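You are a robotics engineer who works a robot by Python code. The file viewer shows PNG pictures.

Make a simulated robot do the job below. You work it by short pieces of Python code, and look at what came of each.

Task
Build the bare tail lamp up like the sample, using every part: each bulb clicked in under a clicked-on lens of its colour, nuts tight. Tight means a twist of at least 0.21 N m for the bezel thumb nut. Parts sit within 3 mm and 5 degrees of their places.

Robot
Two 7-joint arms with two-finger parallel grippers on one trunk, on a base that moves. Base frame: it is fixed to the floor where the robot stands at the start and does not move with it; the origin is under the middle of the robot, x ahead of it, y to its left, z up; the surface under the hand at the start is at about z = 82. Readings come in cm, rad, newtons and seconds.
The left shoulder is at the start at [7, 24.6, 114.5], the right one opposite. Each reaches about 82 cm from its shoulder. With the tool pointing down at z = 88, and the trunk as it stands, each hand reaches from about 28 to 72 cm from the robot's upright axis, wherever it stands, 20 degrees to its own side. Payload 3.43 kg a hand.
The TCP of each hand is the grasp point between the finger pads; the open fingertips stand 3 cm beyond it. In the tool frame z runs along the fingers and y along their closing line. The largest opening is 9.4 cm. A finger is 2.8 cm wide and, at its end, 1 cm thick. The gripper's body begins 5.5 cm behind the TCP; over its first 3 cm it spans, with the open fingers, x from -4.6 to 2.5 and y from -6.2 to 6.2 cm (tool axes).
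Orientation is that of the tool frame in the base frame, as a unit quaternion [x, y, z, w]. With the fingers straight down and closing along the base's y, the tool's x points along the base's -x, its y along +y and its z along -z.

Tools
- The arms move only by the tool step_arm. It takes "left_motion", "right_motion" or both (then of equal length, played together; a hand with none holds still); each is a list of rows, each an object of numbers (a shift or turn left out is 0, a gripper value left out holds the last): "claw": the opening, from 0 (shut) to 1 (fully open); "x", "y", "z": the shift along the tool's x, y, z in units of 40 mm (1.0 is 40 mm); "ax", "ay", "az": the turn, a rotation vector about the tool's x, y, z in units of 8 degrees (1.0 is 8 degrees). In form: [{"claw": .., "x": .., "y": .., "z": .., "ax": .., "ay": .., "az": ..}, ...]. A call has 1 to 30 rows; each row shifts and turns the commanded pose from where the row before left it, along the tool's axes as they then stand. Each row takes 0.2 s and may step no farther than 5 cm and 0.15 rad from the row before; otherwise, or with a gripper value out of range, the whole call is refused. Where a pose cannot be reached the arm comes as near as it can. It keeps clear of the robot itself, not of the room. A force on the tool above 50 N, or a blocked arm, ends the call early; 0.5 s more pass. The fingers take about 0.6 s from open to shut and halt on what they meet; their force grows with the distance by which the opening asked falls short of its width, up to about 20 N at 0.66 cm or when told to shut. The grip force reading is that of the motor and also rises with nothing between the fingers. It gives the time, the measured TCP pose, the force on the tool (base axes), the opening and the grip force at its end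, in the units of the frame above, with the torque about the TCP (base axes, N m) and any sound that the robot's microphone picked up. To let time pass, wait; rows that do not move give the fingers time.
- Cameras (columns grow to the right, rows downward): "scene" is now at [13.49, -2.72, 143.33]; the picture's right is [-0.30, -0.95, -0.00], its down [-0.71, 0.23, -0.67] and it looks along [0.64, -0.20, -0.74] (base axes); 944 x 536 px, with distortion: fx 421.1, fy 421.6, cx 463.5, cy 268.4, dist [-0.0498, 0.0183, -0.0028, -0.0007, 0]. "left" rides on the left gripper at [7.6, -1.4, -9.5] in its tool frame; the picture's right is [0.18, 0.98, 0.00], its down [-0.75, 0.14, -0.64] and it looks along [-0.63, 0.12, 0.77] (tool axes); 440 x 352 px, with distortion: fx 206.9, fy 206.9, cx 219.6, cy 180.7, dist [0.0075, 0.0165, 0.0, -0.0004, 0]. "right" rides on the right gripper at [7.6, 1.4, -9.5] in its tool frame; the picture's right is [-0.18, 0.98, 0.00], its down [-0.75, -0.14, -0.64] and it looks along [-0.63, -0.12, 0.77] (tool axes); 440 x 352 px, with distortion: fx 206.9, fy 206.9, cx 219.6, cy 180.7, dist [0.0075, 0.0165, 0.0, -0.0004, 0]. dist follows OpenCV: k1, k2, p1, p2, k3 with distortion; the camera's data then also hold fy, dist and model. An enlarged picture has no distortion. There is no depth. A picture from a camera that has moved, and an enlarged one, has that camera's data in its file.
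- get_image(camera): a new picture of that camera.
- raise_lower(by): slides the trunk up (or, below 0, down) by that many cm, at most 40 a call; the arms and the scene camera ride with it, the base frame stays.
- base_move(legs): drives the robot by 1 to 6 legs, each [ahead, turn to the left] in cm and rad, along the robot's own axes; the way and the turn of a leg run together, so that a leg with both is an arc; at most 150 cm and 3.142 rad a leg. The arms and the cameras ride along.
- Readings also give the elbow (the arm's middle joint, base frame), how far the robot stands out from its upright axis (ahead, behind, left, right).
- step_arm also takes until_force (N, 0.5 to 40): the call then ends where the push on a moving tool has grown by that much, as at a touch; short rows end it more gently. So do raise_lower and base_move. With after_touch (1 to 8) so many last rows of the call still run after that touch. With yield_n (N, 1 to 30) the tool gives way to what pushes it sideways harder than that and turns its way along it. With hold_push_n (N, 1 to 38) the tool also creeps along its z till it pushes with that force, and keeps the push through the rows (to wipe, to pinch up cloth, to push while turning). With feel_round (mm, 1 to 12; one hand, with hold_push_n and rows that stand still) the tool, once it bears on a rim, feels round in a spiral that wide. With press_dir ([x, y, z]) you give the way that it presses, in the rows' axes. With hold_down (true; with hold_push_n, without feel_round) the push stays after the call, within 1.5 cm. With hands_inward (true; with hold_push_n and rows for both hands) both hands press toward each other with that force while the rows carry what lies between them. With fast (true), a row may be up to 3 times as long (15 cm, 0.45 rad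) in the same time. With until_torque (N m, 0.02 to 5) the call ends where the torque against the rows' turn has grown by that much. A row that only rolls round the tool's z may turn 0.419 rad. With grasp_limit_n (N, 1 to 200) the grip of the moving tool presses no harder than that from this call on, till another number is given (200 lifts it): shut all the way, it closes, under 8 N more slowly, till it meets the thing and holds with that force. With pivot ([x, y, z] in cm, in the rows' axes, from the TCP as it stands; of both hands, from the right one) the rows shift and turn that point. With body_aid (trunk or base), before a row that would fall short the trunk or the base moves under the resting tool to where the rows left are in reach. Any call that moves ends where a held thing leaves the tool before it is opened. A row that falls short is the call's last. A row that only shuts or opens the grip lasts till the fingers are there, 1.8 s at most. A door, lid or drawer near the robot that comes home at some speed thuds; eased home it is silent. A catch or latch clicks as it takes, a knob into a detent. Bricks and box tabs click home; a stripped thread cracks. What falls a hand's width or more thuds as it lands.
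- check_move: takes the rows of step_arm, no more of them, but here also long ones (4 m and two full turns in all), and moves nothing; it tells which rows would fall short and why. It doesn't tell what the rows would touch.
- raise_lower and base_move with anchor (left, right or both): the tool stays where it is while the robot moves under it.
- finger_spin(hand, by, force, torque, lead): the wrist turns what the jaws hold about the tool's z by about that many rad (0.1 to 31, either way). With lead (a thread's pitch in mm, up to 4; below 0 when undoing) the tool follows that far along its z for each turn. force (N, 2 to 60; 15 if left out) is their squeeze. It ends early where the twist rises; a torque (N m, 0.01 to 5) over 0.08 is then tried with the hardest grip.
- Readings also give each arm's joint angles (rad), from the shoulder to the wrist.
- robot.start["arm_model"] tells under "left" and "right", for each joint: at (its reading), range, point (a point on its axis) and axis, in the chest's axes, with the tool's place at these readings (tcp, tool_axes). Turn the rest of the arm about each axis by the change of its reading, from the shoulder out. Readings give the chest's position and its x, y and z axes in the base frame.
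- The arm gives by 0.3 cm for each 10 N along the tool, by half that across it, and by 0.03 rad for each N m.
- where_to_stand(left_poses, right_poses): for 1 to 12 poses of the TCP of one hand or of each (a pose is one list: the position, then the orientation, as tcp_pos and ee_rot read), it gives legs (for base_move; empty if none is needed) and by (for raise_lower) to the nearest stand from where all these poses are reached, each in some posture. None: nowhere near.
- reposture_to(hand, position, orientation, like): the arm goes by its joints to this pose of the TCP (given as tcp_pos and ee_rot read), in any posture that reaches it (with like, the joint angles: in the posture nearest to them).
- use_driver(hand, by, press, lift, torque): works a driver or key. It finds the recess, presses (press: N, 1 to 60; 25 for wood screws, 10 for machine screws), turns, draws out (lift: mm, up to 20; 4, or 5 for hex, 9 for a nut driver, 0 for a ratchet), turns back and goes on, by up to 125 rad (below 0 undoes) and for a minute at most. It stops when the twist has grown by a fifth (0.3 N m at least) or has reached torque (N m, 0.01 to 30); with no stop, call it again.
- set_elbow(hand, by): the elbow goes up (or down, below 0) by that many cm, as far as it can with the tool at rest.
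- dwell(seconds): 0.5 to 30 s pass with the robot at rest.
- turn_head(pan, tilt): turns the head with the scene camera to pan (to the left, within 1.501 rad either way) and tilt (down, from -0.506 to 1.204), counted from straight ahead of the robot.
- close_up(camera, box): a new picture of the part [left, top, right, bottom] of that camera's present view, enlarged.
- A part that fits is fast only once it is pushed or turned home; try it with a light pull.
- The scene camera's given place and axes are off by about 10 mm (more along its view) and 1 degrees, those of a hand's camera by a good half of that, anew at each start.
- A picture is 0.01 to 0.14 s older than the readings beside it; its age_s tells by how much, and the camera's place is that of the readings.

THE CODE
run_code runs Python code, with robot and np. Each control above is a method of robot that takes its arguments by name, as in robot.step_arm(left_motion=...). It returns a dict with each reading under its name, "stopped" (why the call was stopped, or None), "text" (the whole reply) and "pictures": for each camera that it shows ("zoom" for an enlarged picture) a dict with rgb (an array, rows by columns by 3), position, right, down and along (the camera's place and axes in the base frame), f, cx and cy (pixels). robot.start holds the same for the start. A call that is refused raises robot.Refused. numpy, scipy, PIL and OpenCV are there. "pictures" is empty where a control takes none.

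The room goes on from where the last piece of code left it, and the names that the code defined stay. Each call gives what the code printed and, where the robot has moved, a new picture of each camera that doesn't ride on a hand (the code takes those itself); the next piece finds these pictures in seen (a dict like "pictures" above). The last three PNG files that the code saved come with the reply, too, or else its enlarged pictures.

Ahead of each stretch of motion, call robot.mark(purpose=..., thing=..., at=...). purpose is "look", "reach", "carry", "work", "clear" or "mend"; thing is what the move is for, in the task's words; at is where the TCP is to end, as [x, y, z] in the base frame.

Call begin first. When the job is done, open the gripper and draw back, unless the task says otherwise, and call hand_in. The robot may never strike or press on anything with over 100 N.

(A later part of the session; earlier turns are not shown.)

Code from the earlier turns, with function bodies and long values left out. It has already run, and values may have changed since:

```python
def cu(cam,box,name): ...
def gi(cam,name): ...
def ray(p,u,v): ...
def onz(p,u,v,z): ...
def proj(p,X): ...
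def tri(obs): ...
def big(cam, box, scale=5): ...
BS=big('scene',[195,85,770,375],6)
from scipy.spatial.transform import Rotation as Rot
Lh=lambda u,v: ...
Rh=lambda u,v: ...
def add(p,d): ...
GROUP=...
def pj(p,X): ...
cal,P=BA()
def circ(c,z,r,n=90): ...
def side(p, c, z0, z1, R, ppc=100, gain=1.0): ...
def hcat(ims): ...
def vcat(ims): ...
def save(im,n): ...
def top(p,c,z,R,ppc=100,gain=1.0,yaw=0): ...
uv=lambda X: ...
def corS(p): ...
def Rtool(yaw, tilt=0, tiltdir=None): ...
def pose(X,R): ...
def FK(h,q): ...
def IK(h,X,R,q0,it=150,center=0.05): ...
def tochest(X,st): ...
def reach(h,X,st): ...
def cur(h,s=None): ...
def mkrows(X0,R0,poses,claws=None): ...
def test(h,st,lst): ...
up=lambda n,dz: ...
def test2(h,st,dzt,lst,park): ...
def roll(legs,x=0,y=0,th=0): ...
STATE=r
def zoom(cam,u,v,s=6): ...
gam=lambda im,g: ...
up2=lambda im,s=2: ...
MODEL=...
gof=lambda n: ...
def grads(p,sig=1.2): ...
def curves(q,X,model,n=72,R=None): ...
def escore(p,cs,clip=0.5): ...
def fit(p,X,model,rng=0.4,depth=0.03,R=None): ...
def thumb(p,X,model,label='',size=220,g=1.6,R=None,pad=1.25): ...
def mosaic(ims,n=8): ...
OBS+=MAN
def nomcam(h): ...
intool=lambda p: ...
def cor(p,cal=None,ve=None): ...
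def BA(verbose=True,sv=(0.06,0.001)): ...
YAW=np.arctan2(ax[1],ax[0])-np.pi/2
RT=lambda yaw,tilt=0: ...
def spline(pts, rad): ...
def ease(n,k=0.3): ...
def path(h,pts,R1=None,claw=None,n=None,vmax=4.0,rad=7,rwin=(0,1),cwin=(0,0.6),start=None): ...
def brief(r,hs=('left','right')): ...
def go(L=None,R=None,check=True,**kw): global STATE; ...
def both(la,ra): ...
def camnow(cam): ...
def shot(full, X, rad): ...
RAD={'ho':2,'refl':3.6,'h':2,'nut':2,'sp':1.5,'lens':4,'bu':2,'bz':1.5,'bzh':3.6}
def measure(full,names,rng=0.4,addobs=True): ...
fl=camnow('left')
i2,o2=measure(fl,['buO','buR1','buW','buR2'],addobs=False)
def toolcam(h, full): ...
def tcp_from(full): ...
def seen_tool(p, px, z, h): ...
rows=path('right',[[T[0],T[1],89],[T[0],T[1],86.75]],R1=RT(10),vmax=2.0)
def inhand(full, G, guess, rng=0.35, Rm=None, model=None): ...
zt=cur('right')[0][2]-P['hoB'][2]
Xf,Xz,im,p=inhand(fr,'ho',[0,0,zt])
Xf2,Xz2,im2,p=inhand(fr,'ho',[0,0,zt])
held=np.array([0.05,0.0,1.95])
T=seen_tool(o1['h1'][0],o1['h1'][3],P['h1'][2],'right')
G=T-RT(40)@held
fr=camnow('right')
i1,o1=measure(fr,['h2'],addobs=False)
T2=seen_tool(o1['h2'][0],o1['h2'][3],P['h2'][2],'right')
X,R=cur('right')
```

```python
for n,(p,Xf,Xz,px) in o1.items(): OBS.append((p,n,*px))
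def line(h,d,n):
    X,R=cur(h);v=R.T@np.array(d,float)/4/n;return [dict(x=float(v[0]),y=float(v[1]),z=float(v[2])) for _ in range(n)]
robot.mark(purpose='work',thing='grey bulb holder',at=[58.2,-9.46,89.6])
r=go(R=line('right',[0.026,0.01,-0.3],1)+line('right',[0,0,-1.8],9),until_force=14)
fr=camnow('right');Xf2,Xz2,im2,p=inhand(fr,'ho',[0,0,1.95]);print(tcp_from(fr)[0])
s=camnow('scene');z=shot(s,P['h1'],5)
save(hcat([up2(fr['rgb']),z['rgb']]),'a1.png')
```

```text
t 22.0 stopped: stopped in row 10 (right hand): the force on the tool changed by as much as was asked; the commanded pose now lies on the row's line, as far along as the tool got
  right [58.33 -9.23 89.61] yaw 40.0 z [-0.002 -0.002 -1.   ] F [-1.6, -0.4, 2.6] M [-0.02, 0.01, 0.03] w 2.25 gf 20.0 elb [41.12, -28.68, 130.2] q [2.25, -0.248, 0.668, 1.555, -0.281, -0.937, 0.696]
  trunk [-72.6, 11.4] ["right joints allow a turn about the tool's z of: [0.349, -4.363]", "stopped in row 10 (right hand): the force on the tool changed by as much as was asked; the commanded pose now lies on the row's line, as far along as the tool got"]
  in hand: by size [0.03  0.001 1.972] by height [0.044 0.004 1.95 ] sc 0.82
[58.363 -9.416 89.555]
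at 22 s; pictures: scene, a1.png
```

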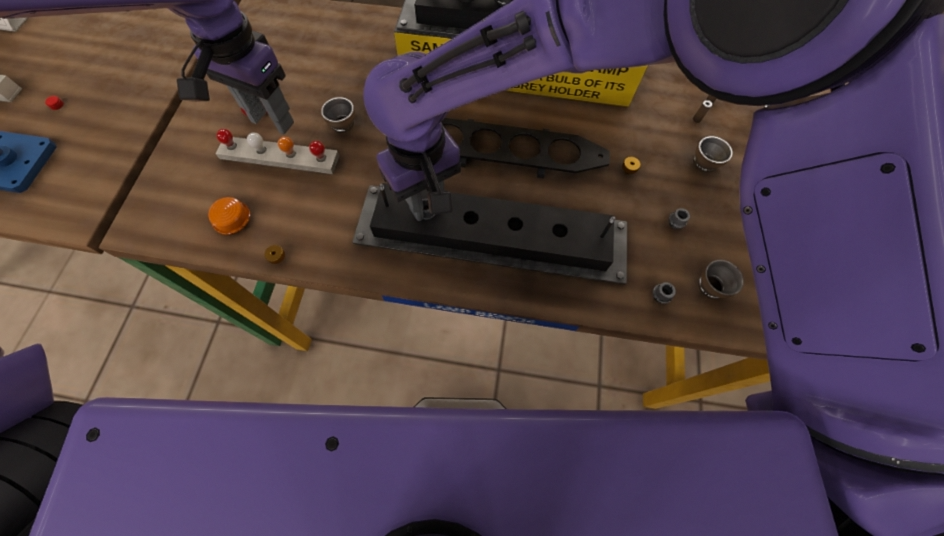

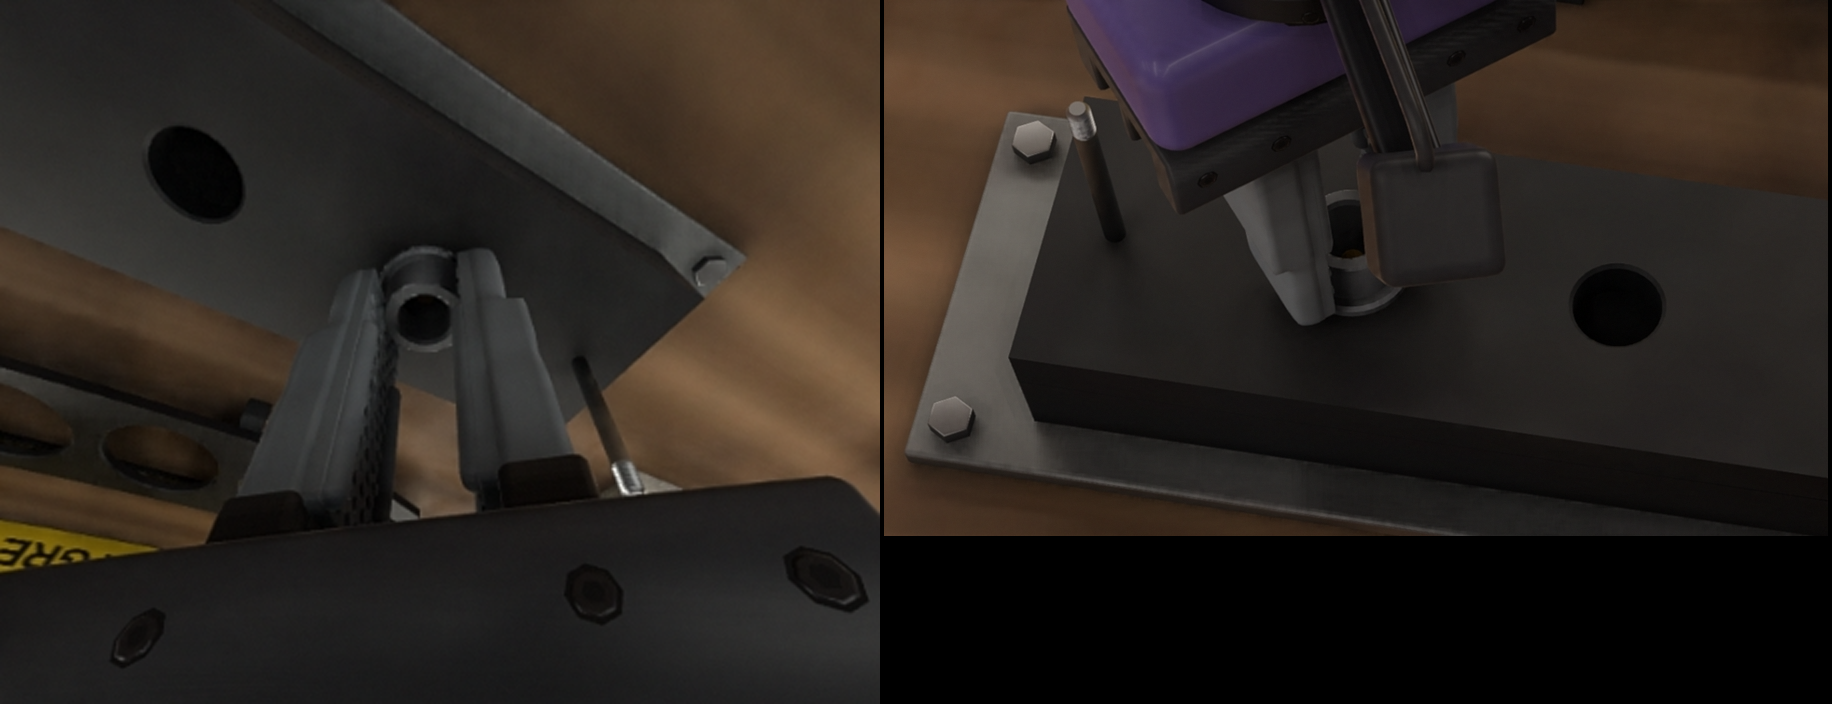

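```python
r=go(R=line('right',[0,0,0.26],2)+[{},{},{}],check=False)
fr=camnow('right');i1,o1=measure(fr,['h2'],addobs=False);print(tcp_from(fr)[0])
```

```text
t 23.2 stopped: None
  right [58.21 -9.32 89.79] yaw 40.0 z [-0.002 -0.002 -1.   ] F [-0.5, 0.0, -0.1] M [0.01, -0.01, 0.04] w 2.25 gf 19.7 elb [41.01, -28.5, 129.88] q [2.257, -0.246, 0.672, 1.562, -0.279, -0.937, 0.698]
  trunk [-72.6, 11.4] ["right joints allow a turn about the tool's z of: [0.349, -4.363]"]
  v008r h2 dxy [-0.071 -0.067] depth -0.002 sc 0.99
[58.123 -9.467 89.809]
at 23 s; pictures: scene, 207_zoom.png
```

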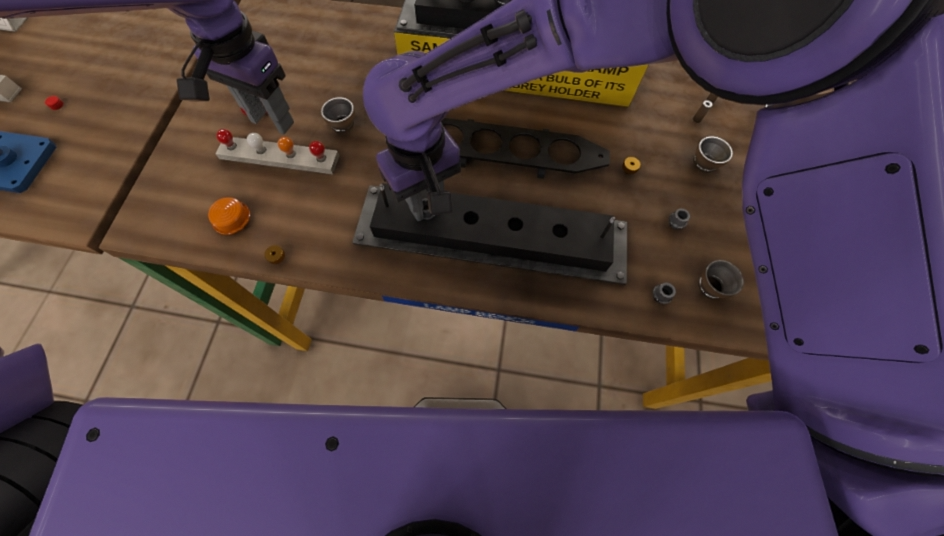

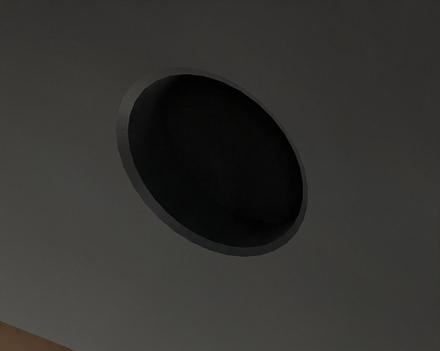

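```python
r=go(R=line('right',[0,0,-1.5],8),until_force=28,check=False)
fr=camnow('right');Xf2,Xz2,im2,p=inhand(fr,'ho',[0,0,1.95]);print(tcp_from(fr)[0])
save(im2,'a1.png')
```

```text
t 25.4 stopped: None
  right [58.37 -9.4  89.27] yaw 40.0 z [ 0.004  0.001 -1.   ] F [-2.0, -1.7, 22.8] M [0.01, 0.02, -0.04] w 2.19 gf 20.1 elb [41.78, -29.08, 129.39] q [2.213, -0.227, 0.688, 1.55, -0.349, -0.939, 0.74]
  trunk [-72.6, 11.4] ["right joints allow a turn about the tool's z of: [0.524, -4.363]"]
  in hand: by size [ 0.048 -0.001  1.659] by height [-0.148 -0.05   1.95 ] sc 0.74
[58.167 -9.329 89.259]
at 25 s; pictures: scene, a1.png
```

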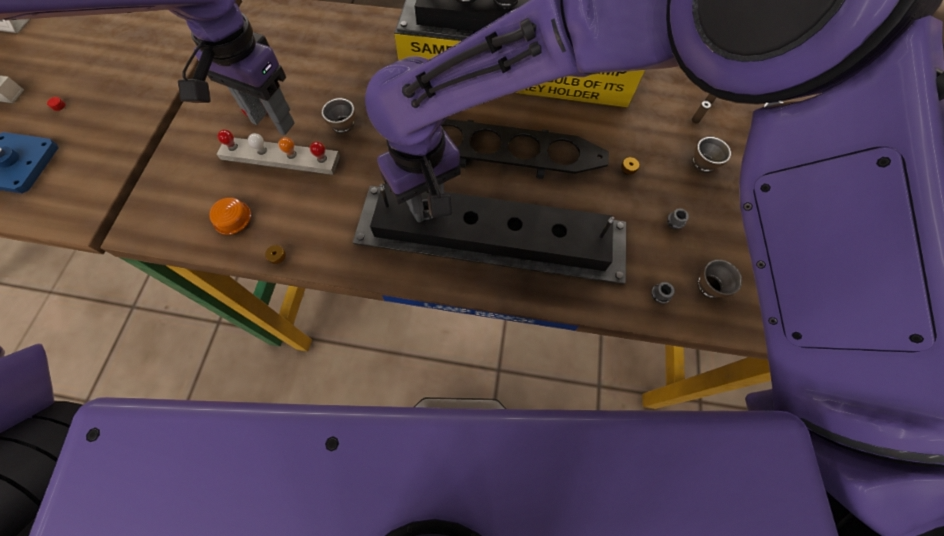

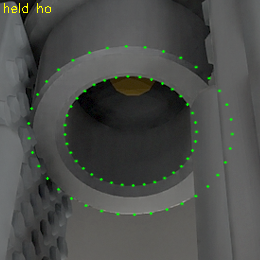

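```python
EST={}
def raw(h,s=None):
    s=s or STATE
    return np.array(s[h+'_tcp_pos'],float),Rot.from_quat(s[h+'_ee_rot']).as_matrix()
def cur(h,s=None):
    if s is None and h in EST: return EST[h][0].copy(),EST[h][1].copy()
    return raw(h,s)
def after(X,R,rows):
    for w in rows:
        X=X+R@np.array([w.get(k,0) for k in 'xyz'])*4;R=R@Rot.from_rotvec(np.radians(8)*np.array([w.get(k,0) for k in('ax','ay','az')])).as_matrix()
    return X,R
def blend(a,b,w): return a[0]*(1-w)+b[0]*w,a[1]@Rot.from_rotvec(w*Rot.from_matrix(a[1].T@b[1]).as_rotvec()).as_matrix()
def go(L=None,R=None,check=True,**kw):
    global STATE
    a={}
    if L:a['left_motion']=L
    if R:a['right_motion']=R
    if check:
        t=robot.check_move(**a)['text']
        if 'every row is in reach' not in t: raise RuntimeError(t)
    pred={h:after(*cur(h),m or []) for h,m in(('left',L),('right',R))}
    r=robot.step_arm(**a,**kw);STATE=r
    for h,m in(('left',L),('right',R)):
        if m:
            d=np.linalg.norm(pred[h][0]-raw(h)[0])
            EST[h]=raw(h) if (r['stopped'] or 'hold_push_n' in kw or d>0.45) else blend(pred[h],raw(h),0.4)
    brief(r,[h for h,m in(('left',L),('right',R)) if m]);return r
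def brief(r,hs=('left','right')):
    for h in hs:
        X,R=raw(h,r);print('t',r['t'],h,X,'yaw %.1f'%(np.degrees(np.arctan2(-R[1,0],-R[0,0])-YAW)),'z',R[:2,2],'F',r[h+'_force'],'M',r[h+'_moment'],'w',r[h+'_grip_width'],'gf',r[h+'_grip_force'],'elb',np.round(r[h+'_elbow']))
    known=('t:','left_','right_','trunk travel','robot x','stands out','chest ','head pan','left joints allow','right joints allow')
    ex=[l for l in r['text'].split('\n') if not l.startswith(known)]
    if ex:print('  >>',ex)
cw=lambda w:float(np.clip(w/9.41,0,1))
robot.mark(purpose='clear',thing='grey bulb holder',at=[58.2,-9.4,89.3])
r=go(R=line('right',[0,0,0.9],1)+[dict(claw=cw(4.2))],check=False)
robot.mark(purpose='reach',thing='grey bulb holder',at=[*P['hoA'][:2],86.6])
X=cur('right')[0];T=P['hoA']
rows=path('right',[[X[0],X[1],95.5],np.r_[P['studR'][:2],96.5],np.r_[T[:2],94],np.r_[T[:2],90.5]],R1=RT(10),rad=5)
r=go(R=rows)
fr=camnow('right');i1,o1=measure(fr,['hoA'])
s=camnow('scene');z=shot(s,P['h1'],5)
save(hcat([up2(fr['rgb']),z['rgb']]),'a1.png')
```

```text
t 26.5 right [58.33 -9.39 89.19] yaw 40.1 z [-0.006  0.001] F [0.7, 0.4, 0.8] M [-0.02, -0.01, 0.04] w 4.15 gf 0.0 elb [ 42. -29. 130.]
t 30.2 right [ 42.47 -43.42  90.43] yaw 9.8 z [0.004 0.002] F [-0.9, -0.1, -0.1] M [0.01, 0.02, -0.01] w 4.15 gf 0.0 elb [ 26. -49. 138.]
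  v010r hoA dxy [ 0.089 -0.1  ] depth -0.005 sc 1.11
at 30 s; pictures: scene, a1.png
```

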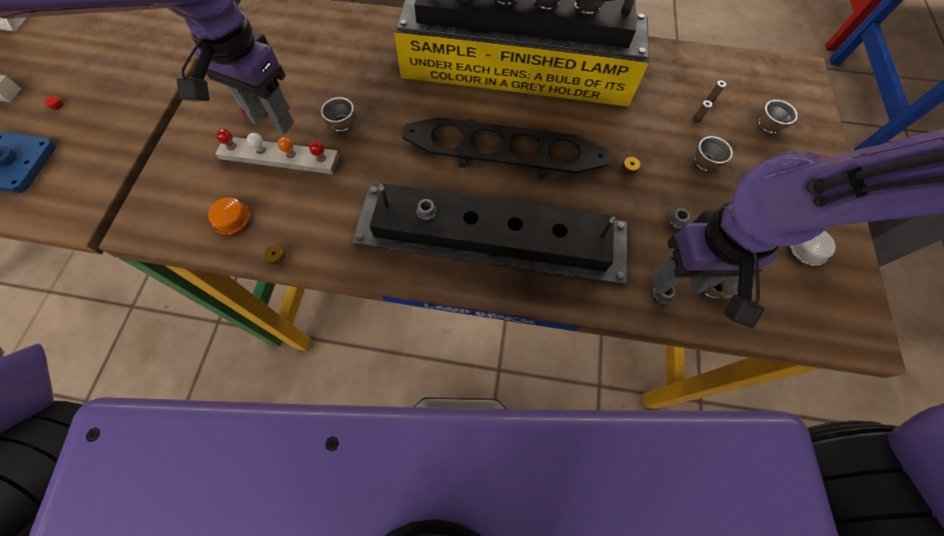

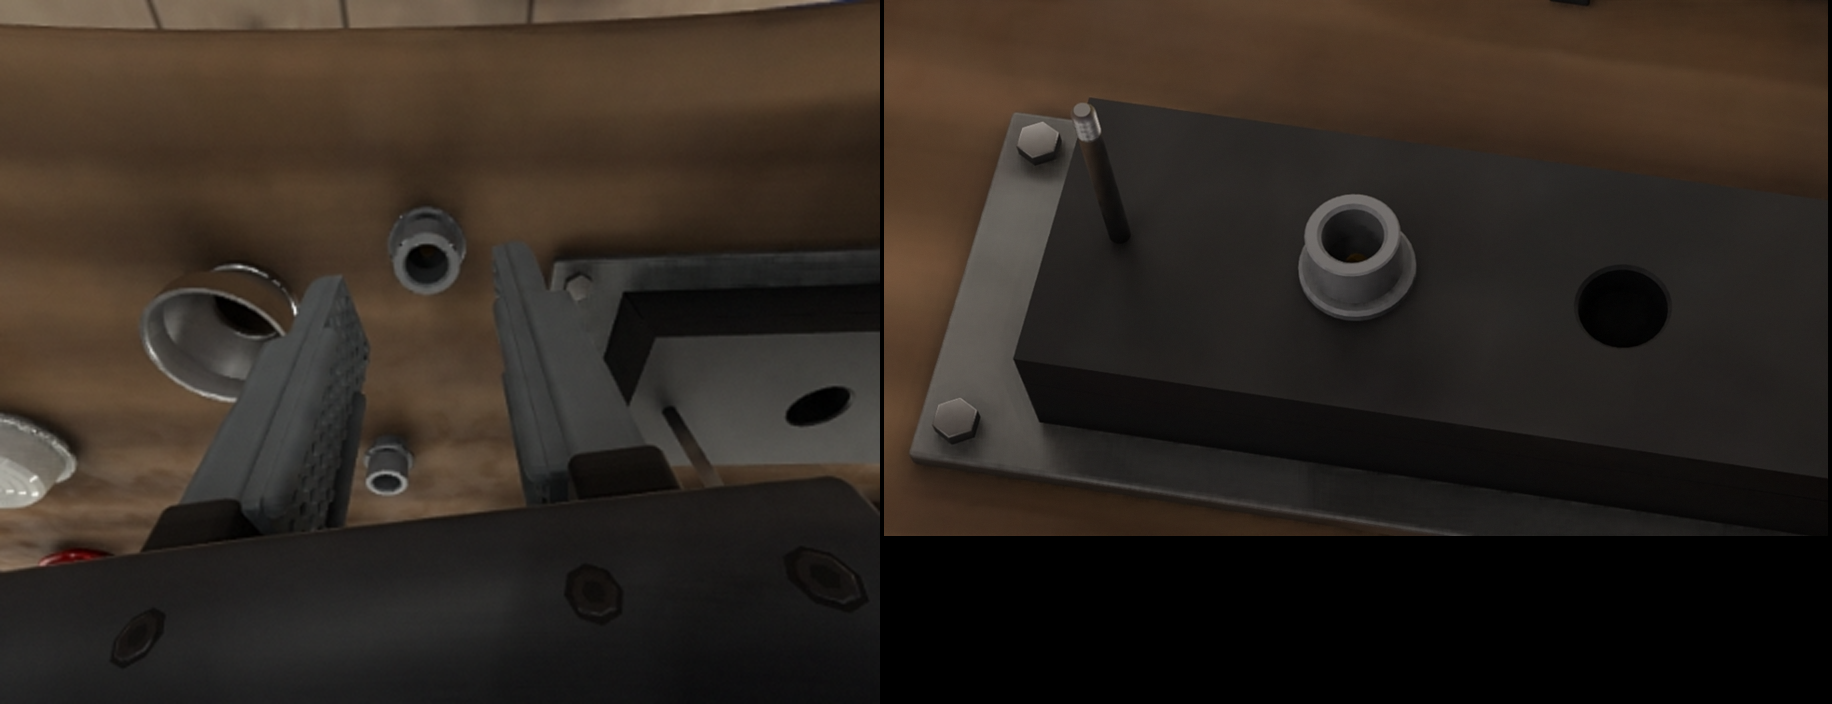

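```python
BA(False,sv=(0.08,0.001))
def grasp(h,name,ob,dz,R1,off=None,vmax=2.0):
    p,_,_,px=ob;T=seen_tool(p,px,P[name][2],h);G=T+[0,0,dz]+(0 if off is None else off);X=cur(h)[0]
    rows=path(h,[np.r_[G[:2],(G[2]*0.4+X[2]*0.6)],G],R1=R1,vmax=vmax)+[dict(claw=0.0)]
    return go(**{h[0].upper():rows})
def holder_carry(hole):
    global held,ob
    robot.mark(purpose='carry',thing='grey bulb holder',at=[*P[hole][:2],89.6])
    X=cur('right')[0]
    r=go(R=path('right',[[X[0],X[1],97.5],np.r_[P['studR'][:2],98.7],np.r_[P[hole][:2],98],np.r_[P[hole][:2],95.5]],R1=RT(35),rwin=(0.1,0.9),rad=5))
    fr=camnow('right');i1,ob=measure(fr,[hole])
    held,Xz,im,p=inhand(fr,'ho',[0,0,1.95])
    save(hcat([up2(fr['rgb']),vcat(i1+[im])]),'a1.png')
robot.mark(purpose='reach',thing='grey bulb holder',at=[*P['hoA'][:2],86.6])
r=grasp('right','hoA',o1['hoA'],1.95,RT(10))
assert 2.1<r['right_grip_width']<2.4
holder_carry('h2')
```

```text
t 31.6 right [ 42.59 -43.75  86.77] yaw 9.7 z [0.006 0.002] F [-1.3, 0.5, -0.8] M [-0.02, 0.03, -0.01] w 2.22 gf 19.7 elb [ 31. -48. 137.]
t 35.4 right [ 56.43 -15.92  95.35] yaw 35.2 z [-0.004 -0.001] F [1.0, -1.3, 0.6] M [0.01, 0.0, 0.02] w 2.19 gf 20.5 elb [ 35. -29. 137.]
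  v012r h2 dxy [-0.073 -0.092] depth -0.007 sc 0.74
  in hand: by size [-0.013  0.012  1.933] by height [-0.024  0.01   1.95 ] sc 0.68
at 35 s; pictures: scene, a1.png
```

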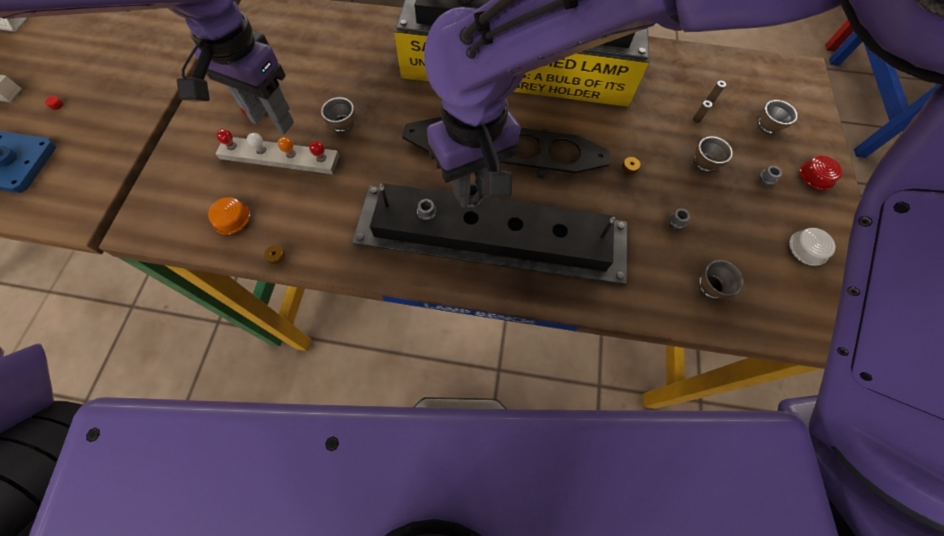

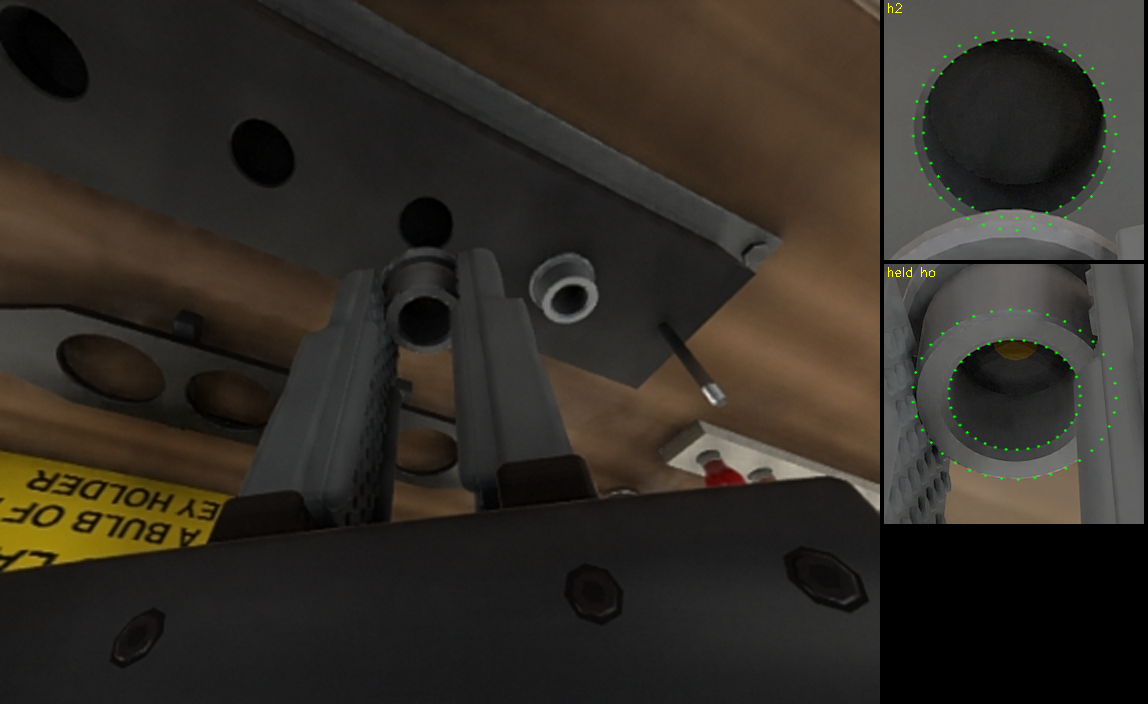

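```python
def holder_set(hole):
    R1=RT(35);T=seen_tool(ob[hole][0],ob[hole][3],P[hole][2],'right');G=T-R1@held
    zs=G[2]+1.64
    go(R=path('right',[[G[0],G[1],zs+3.2],[G[0],G[1],zs+1.4]],R1=R1,vmax=2.0))
    robot.mark(purpose='work',thing='grey bulb holder',at=[G[0],G[1],zs])
    r=go(R=line('right',[0,0,-2.0],7),until_force=7)
    dz=r['right_tcp_pos'][2]-zs;print('above seat',dz)
    return dz
def to_next(h,T,R1,claw,ztop,zend,via=None,w0=None,thing='',prev=''):
    X=cur(h)[0]
    robot.mark(purpose='clear',thing=prev,at=list(X));go(**{h[0].upper():[dict(claw=cw(w0 or claw))]},check=False)
    robot.mark(purpose='reach',thing=thing,at=[T[0],T[1],zend])
    pts=[[X[0],X[1],ztop]]+(via or [])+[[T[0],T[1],max(zend+3,ztop-2)],[T[0],T[1],zend]]
    return go(**{h[0].upper():path(h,pts,R1=R1,rad=5,claw=claw if w0 else None,cwin=(0.3,1),rwin=(0.12,0.95))})
dz=holder_set('h2')
assert abs(dz)<0.3
to_next('right',P['hoC'],RT(10),4.2,96,90.5,via=[np.r_[P['studR'][:2],96.5]],thing='grey bulb holder',prev='grey bulb holder')
fr=camnow('right');i1,o1=measure(fr,['hoC'])
s=camnow('scene');z=shot(s,P['h2'],6)
save(hcat([up2(fr['rgb']),z['rgb']]),'a1.png')
```

```text
t 36.5 right [ 56.57 -15.93  91.1 ] yaw 35.0 z [ 0.004 -0.001] F [-0.3, 0.7, -0.6] M [0.0, 0.0, -0.01] w 2.19 gf 20.1 elb [ 38. -29. 135.]
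t 38.6 right [ 56.45 -16.06  89.6 ] yaw 35.0 z [ 0.004 -0.001] F [1.2, -0.3, 0.5] M [0.0, -0.01, 0.03] w 2.18 gf 20.0 elb [ 38. -29. 134.]
  >> ["stopped in row 7 (right hand): the force on the tool changed by as much as was asked; the commanded pose now lies on the row's line, as far along as the tool got"]
above seat -0.03572110578441823
t 39.2 right [ 56.46 -16.04  89.59] yaw 35.0 z [ 0.004 -0.001] F [-0.1, -0.5, 0.8] M [0.0, 0.0, 0.02] w 4.17 gf 0.1 elb [ 38. -29. 134.]
t 42.9 right [ 54.8  -49.55  90.46] yaw 10.1 z [-0.004  0.006] F [0.4, -0.7, -0.3] M [-0.04, 0.02, -0.01] w 4.17 gf 0.0 elb [ 34. -47. 135.]
  v013r hoC dxy [-0.091 -0.022] depth -0.001 sc 1.17
at 43 s; pictures: scene, a1.png
```

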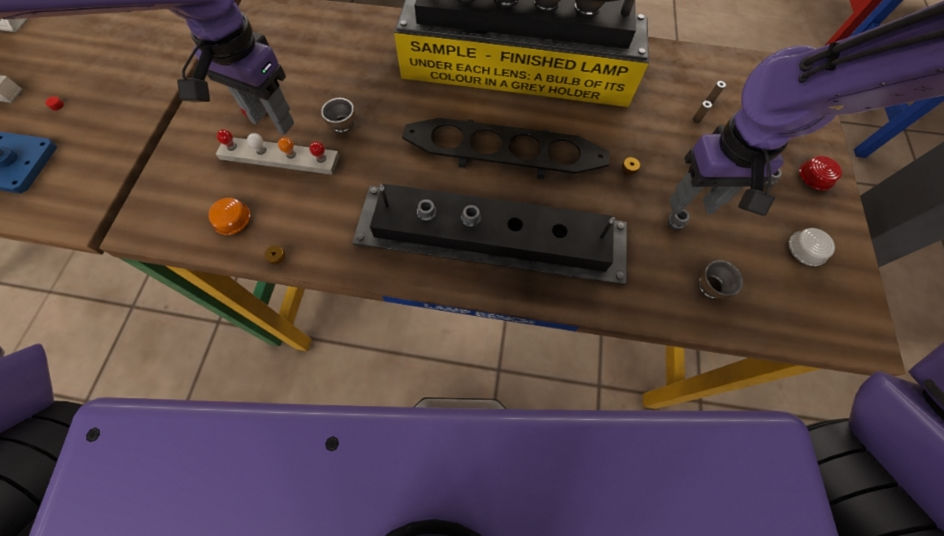

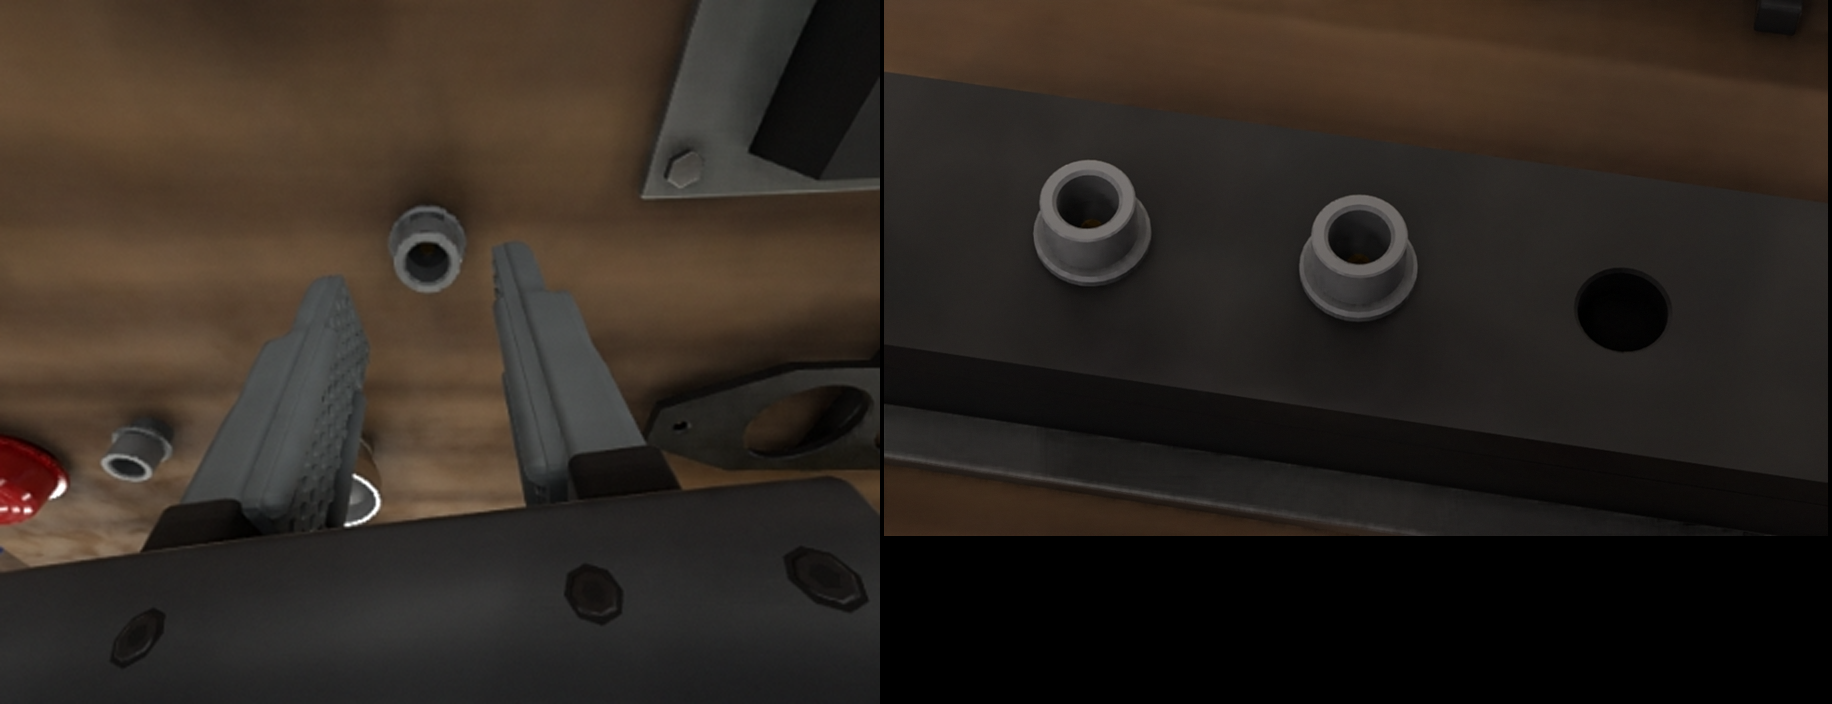

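```python
def holder_carry(hole):
    global held,ob
    robot.mark(purpose='carry',thing='grey bulb holder',at=[*P[hole][:2],89.6])
    X=cur('right')[0]
    r=go(R=path('right',[[X[0],X[1],97.8],np.r_[P[hole][:2],98.5],np.r_[P[hole][:2],95.5]],R1=RT(35),rwin=(0.1,0.9),rad=6))
    fr=camnow('right');i1,ob=measure(fr,[hole])
    held,Xz,im,p=inhand(fr,'ho',[0,0,1.95])
    assert np.abs(held-[0,0,1.95]).max()<0.25
    return hcat(i1+[im])
robot.mark(purpose='reach',thing='grey bulb holder',at=[*P['hoC'][:2],86.6])
r=grasp('right','hoC',o1['hoC'],1.95,RT(10))
assert 2.1<r['right_grip_width']<2.4
im=holder_carry('h3')
dz=holder_set('h3')
assert abs(dz)<0.3
to_next('right',P['hoD'],RT(0),4.2,97,90.5,thing='grey bulb holder',prev='grey bulb holder')
fr=camnow('right');i1,o1=measure(fr,['hoD'])
save(hcat([up2(fr['rgb']),vcat([im,i1[0]])]),'a1.png')
```

```text
t 44.4 right [ 55.01 -49.65  86.59] yaw 10.1 z [-0.    -0.006] F [1.1, 0.4, 0.8] M [0.0, 0.0, 0.01] w 2.15 gf 20.1 elb [ 36. -47. 133.]
t 47.5 right [ 54.78 -22.75  95.49] yaw 34.7 z [0.003 0.005] F [0.4, 0.6, -0.5] M [-0.03, -0.01, 0.02] w 2.15 gf 20.0 elb [ 34. -34. 138.]
  v015r h3 dxy [-0.101 -0.008] depth -0.006 sc 0.84
  in hand: by size [0.001 0.016 1.886] by height [-0.042  0.005  1.95 ] sc 0.63
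t 49.0 right [ 54.66 -22.62  91.03] yaw 35.3 z [-0.     0.002] F [0.8, 0.2, -0.4] M [0.02, 0.01, 0.01] w 2.15 gf 20.0 elb [ 36. -33. 136.]
t 51.1 right [ 54.82 -22.51  89.67] yaw 35.3 z [0.002 0.002] F [1.0, 0.5, -0.1] M [0.0, -0.01, -0.04] w 2.15 gf 20.4 elb [ 37. -32. 136.]
  >> ["stopped in row 7 (right hand): the force on the tool changed by as much as was asked; the commanded pose now lies on the row's line, as far along as the tool got"]
above seat 0.08151128052344347
t 51.9 right [ 54.61 -22.64  89.61] yaw 35.3 z [0.002 0.002] F [-0.3, 1.0, -0.2] M [-0.02, 0.01, 0.02] w 4.14 gf 0.1 elb [ 37. -32. 136.]
t 56.2 right [ 61.7  -68.24  90.48] yaw -0.3 z [-0.006  0.003] F [-0.5, -0.7, 0.8] M [-0.01, -0.01, 0.0] w 4.14 gf 0.0 elb [ 36. -53. 126.]
  v016r hoD dxy [-0.101 -0.068] depth 0.003 sc 1.21
at 56 s; pictures: scene, a1.png
```

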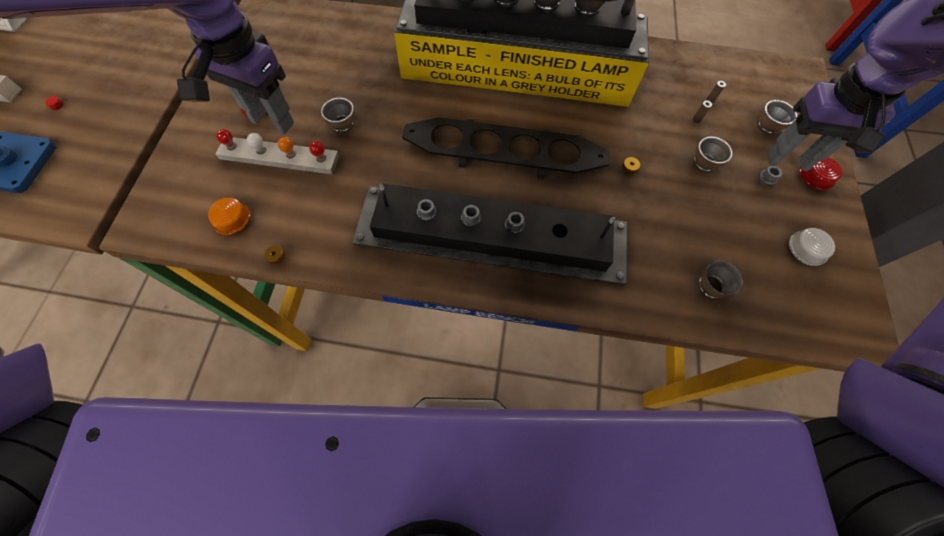

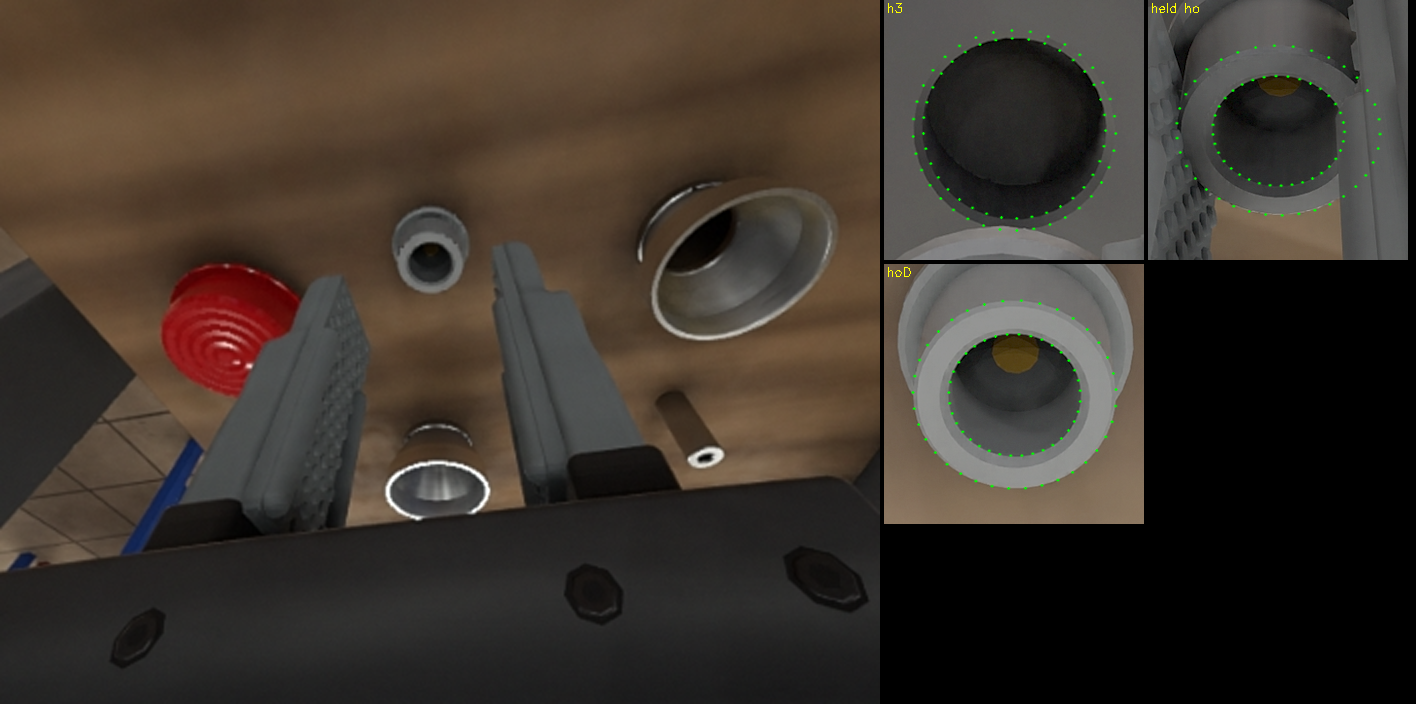

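```python
robot.mark(purpose='reach',thing='grey bulb holder',at=[*P['hoD'][:2],86.6])
r=grasp('right','hoD',o1['hoD'],1.95,RT(0))
assert 2.1<r['right_grip_width']<2.4
im=holder_carry('h4')
dz=holder_set('h4')
assert abs(dz)<0.3
to_next('right',P['reflA'],RT(65),7.6,96.5,92,w0=4.2,thing='reflector',prev='grey bulb holder')
fr=camnow('right');i1,oR=measure(fr,['reflA'])
s=camnow('scene');z=shot(s,(P['h2']+P['h3'])/2,8)
save(hcat([up2(fr['rgb']),vcat([hcat([im,i1[0]]),z['rgb']])]),'a1.png')
```

```text
t 57.7 right [ 61.9  -68.12  86.67] yaw -0.2 z [ 0.004 -0.001] F [-0.3, -0.5, 0.9] M [-0.02, -0.04, 0.01] w 2.27 gf 20.2 elb [ 37. -54. 124.]
t 61.8 right [ 53.09 -29.09  95.48] yaw 34.7 z [ 0.001 -0.004] F [0.2, 0.4, -0.3] M [0.04, -0.04, 0.01] w 2.27 gf 19.9 elb [ 32. -37. 140.]
  v017r h4 dxy [ 0.002 -0.039] depth -0.009 sc 0.82
  in hand: by size [-0.094  0.011  1.958] by height [-0.089  0.013  1.95 ] sc 0.69
t 62.9 right [ 52.99 -29.23  90.96] yaw 35.2 z [-0.004 -0.001] F [0.9, 0.4, -0.3] M [0.0, 0.02, -0.01] w 2.27 gf 20.2 elb [ 35. -36. 137.]
t 64.9 right [ 52.98 -29.18  89.69] yaw 35.2 z [-0.004 -0.003] F [0.5, -0.4, 0.9] M [0.01, -0.02, 0.01] w 2.27 gf 20.1 elb [ 36. -36. 137.]
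  >> ["stopped in row 7 (right hand): the force on the tool changed by as much as was asked; the commanded pose now lies on the row's line, as far along as the tool got"]
above seat 0.028770812786248712
t 65.4 right [ 52.99 -29.17  89.68] yaw 35.2 z [-0.004 -0.003] F [0.3, -0.2, -0.3] M [0.0, 0.01, 0.01] w 4.16 gf 0.2 elb [ 36. -36. 137.]
t 68.1 right [ 43.41 -52.23  91.96] yaw 64.6 z [0. 0.] F [0.2, 0.1, 0.1] M [-0.02, 0.03, 0.0] w 7.55 gf 0.0 elb [ 25. -49. 139.]
  v018r reflA dxy [-0.025  0.013] depth 0.010 sc 0.76
at 68 s; pictures: scene, a1.png
```

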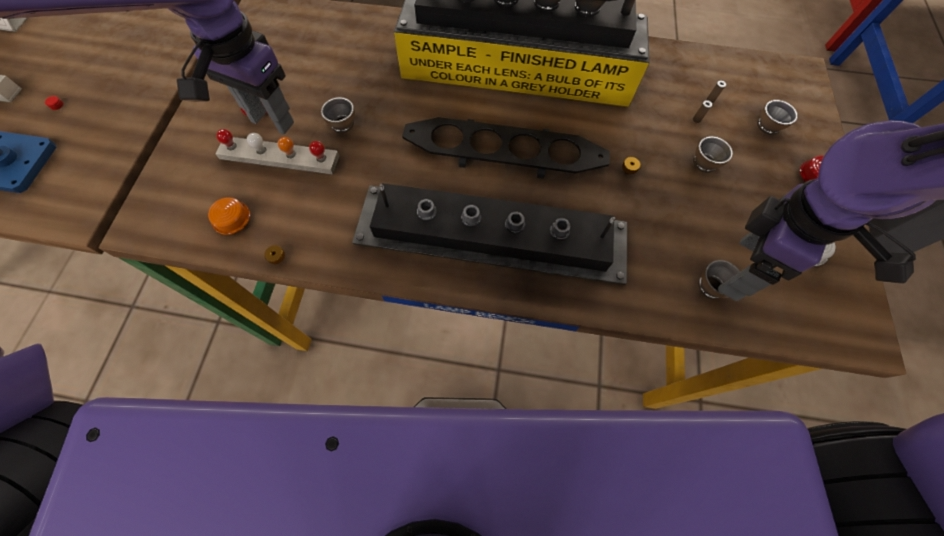

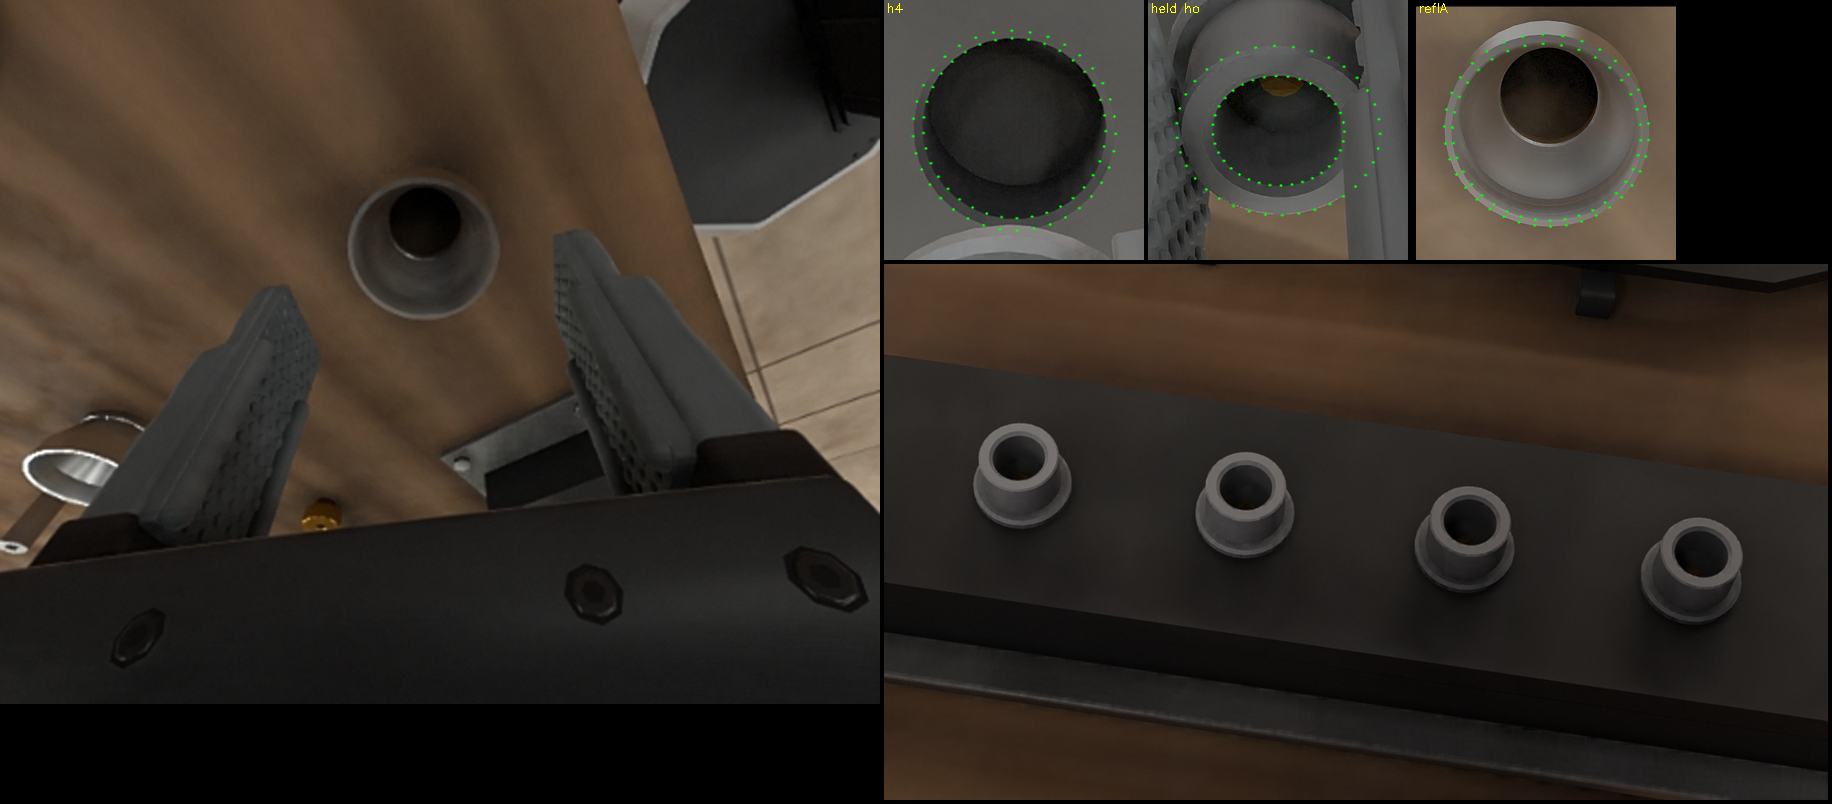

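```python
GROUP['st']=['s1','s2','s3','s4'];MODEL['st']=MODEL['ho'];RAD['st']=2
for i in range(1,5):P['s%d'%i]=P['h%d'%i]+[0,0,1.64]
i1,_=measure(s,['s1','s2','s3','s4'])
BA(True,sv=(0.08,0.001))
print({k:P[k].round(2) for k in P if gof(k) in('st','h','bu','stud','refl','ho','sp','lens','nut','bz')})
fl=camnow('left');pl=shot(fl,P['buO']-[0,0,1],2.6);pl2=shot(fl,P['buR2']-[0,0,1],2.6);ps=shot(s,P['buR1']-[0,0,1],3)
o=[side(p,P[n],81,88.5,2,gain=1.3) for p,n in[(pl,'buO'),(pl2,'buR2'),(ps,'buR1'),(BS,'buR2')]];print([x[1] for x in o])
save(hcat([x[0] for x in o]),'a1.png')
```

```text
v019s s1 dxy [-0.005  0.086] depth 0.002 sc 1.45
  v019s s2 dxy [ 0.079 -0.018] depth 0.004 sc 1.43
  v019s s3 dxy [0.01  0.081] depth 0.006 sc 1.41
  v019s s4 dxy [0.05  0.048] depth 0.007 sc 1.37
rms 0.33 []
fing [ 0.3 -0.7  0.4 -0.8  0.1  0.1 -0.4  1.3 -0.6 -0.5  0.6  2.7 -0.2  1.   0.1 -3.6] [1.398 0.105 2.99 ]
scene [ 1.131  0.388 -0.82 ] [-0.31  -0.361 -1.125] sd [0.096 0.103 0.146] [0.08  0.068 0.058]
left [ 0.2   -0.393 -0.013] [-0.335 -0.118 -0.203] sd [0.025 0.04  0.142] [0.105 0.078 0.061]
right [ 0.372 -0.222  1.817] [0.393 0.14  0.624] sd [0.023 0.038 0.126] [0.089 0.08  0.056]
v010r [ 0.028 -0.107 -0.022] [0.013 0.004 0.001]
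v012r [0.06  0.051 0.018] [-0.009  0.009  0.003]
v013r [0.016 0.04  0.01 ] [-0.006  0.002  0.   ]
v015r [-0.019  0.06   0.02 ] [-0.01  -0.003 -0.001]
v016r [0.06  0.024 0.007] [-0.003  0.008  0.002]
v017r [ 0.025 -0.02  -0.006] [0.004 0.004 0.001]
v018r [-0.006 -0.017 -0.005] [ 0.002 -0.001 -0.   ]
v019s [-0.  0. -0.] [ 0. -0. -0.]
{'buO': array([73.28, 13.51, 86.  ]), 'buR1': array([71.91,  8.18, 86.  ]), 'buR2': array([75.97, 24.15, 86.  ]), 'buW': array([74.58, 18.82, 86.  ]), 'bzL': array([76.07, -7.59, 83.86]), 'bzR': array([ 67.89, -39.55,  83.86]), 'h1': array([58.07, -9.48, 86.07]), 'h2': array([ 56.38, -16.06,  86.07]), 'h3': array([ 54.69, -22.64,  86.07]), 'h4': array([ 53.01, -29.22,  86.07]), 'hoA': array([ 42.6 , -43.61,  84.77]), 'hoB': array([ 36.55, -59.  ,  84.77]), 'hoC': array([ 54.84, -49.66,  84.77]), 'hoD': array([ 61.83, -68.22,  84.77]), 'lensO': array([61.71, 22.46, 85.21]), 'lensR1': array([86.12, 21.12, 85.21]), 'lensR2': array([ 61.67, -77.5 ,  85.21]), 'lensW': array([ 48.2 , -69.88,  85.21]), 'nutL': array([54.01, 14.48, 84.07]), 'nutR': array([ 65.8 , -44.5 ,  84.07]), 'reflA': array([ 43.45, -52.17,  85.67]), 'reflB': array([ 66.36, -58.7 ,  85.67]), 'reflC': array([ 73.71, -73.68,  85.67]), 'reflL': array([80.49,  5.18, 85.67]), 'spA': array([ 76.21, -60.47,  86.01]), 'spB': array([ 80.82, -64.78,  86.01]), 'studL': array([59.62, -3.38, 91.48]), 'studR': array([ 51.43, -35.31,  91.48]), 's1': array([57.87, -9.41, 88.03]), 's2': array([ 56.28, -16.06,  88.03]), 's3': array([ 54.53, -22.5 ,  88.03]), 's4': array([ 52.9 , -29.08,  88.03])}
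[np.float64(2.1718885538304242), np.float64(1.3563355881273418), np.float64(1.0647691513143973), np.float64(0.8313339425185906)]
at 68 s; pictures: a1.png
```

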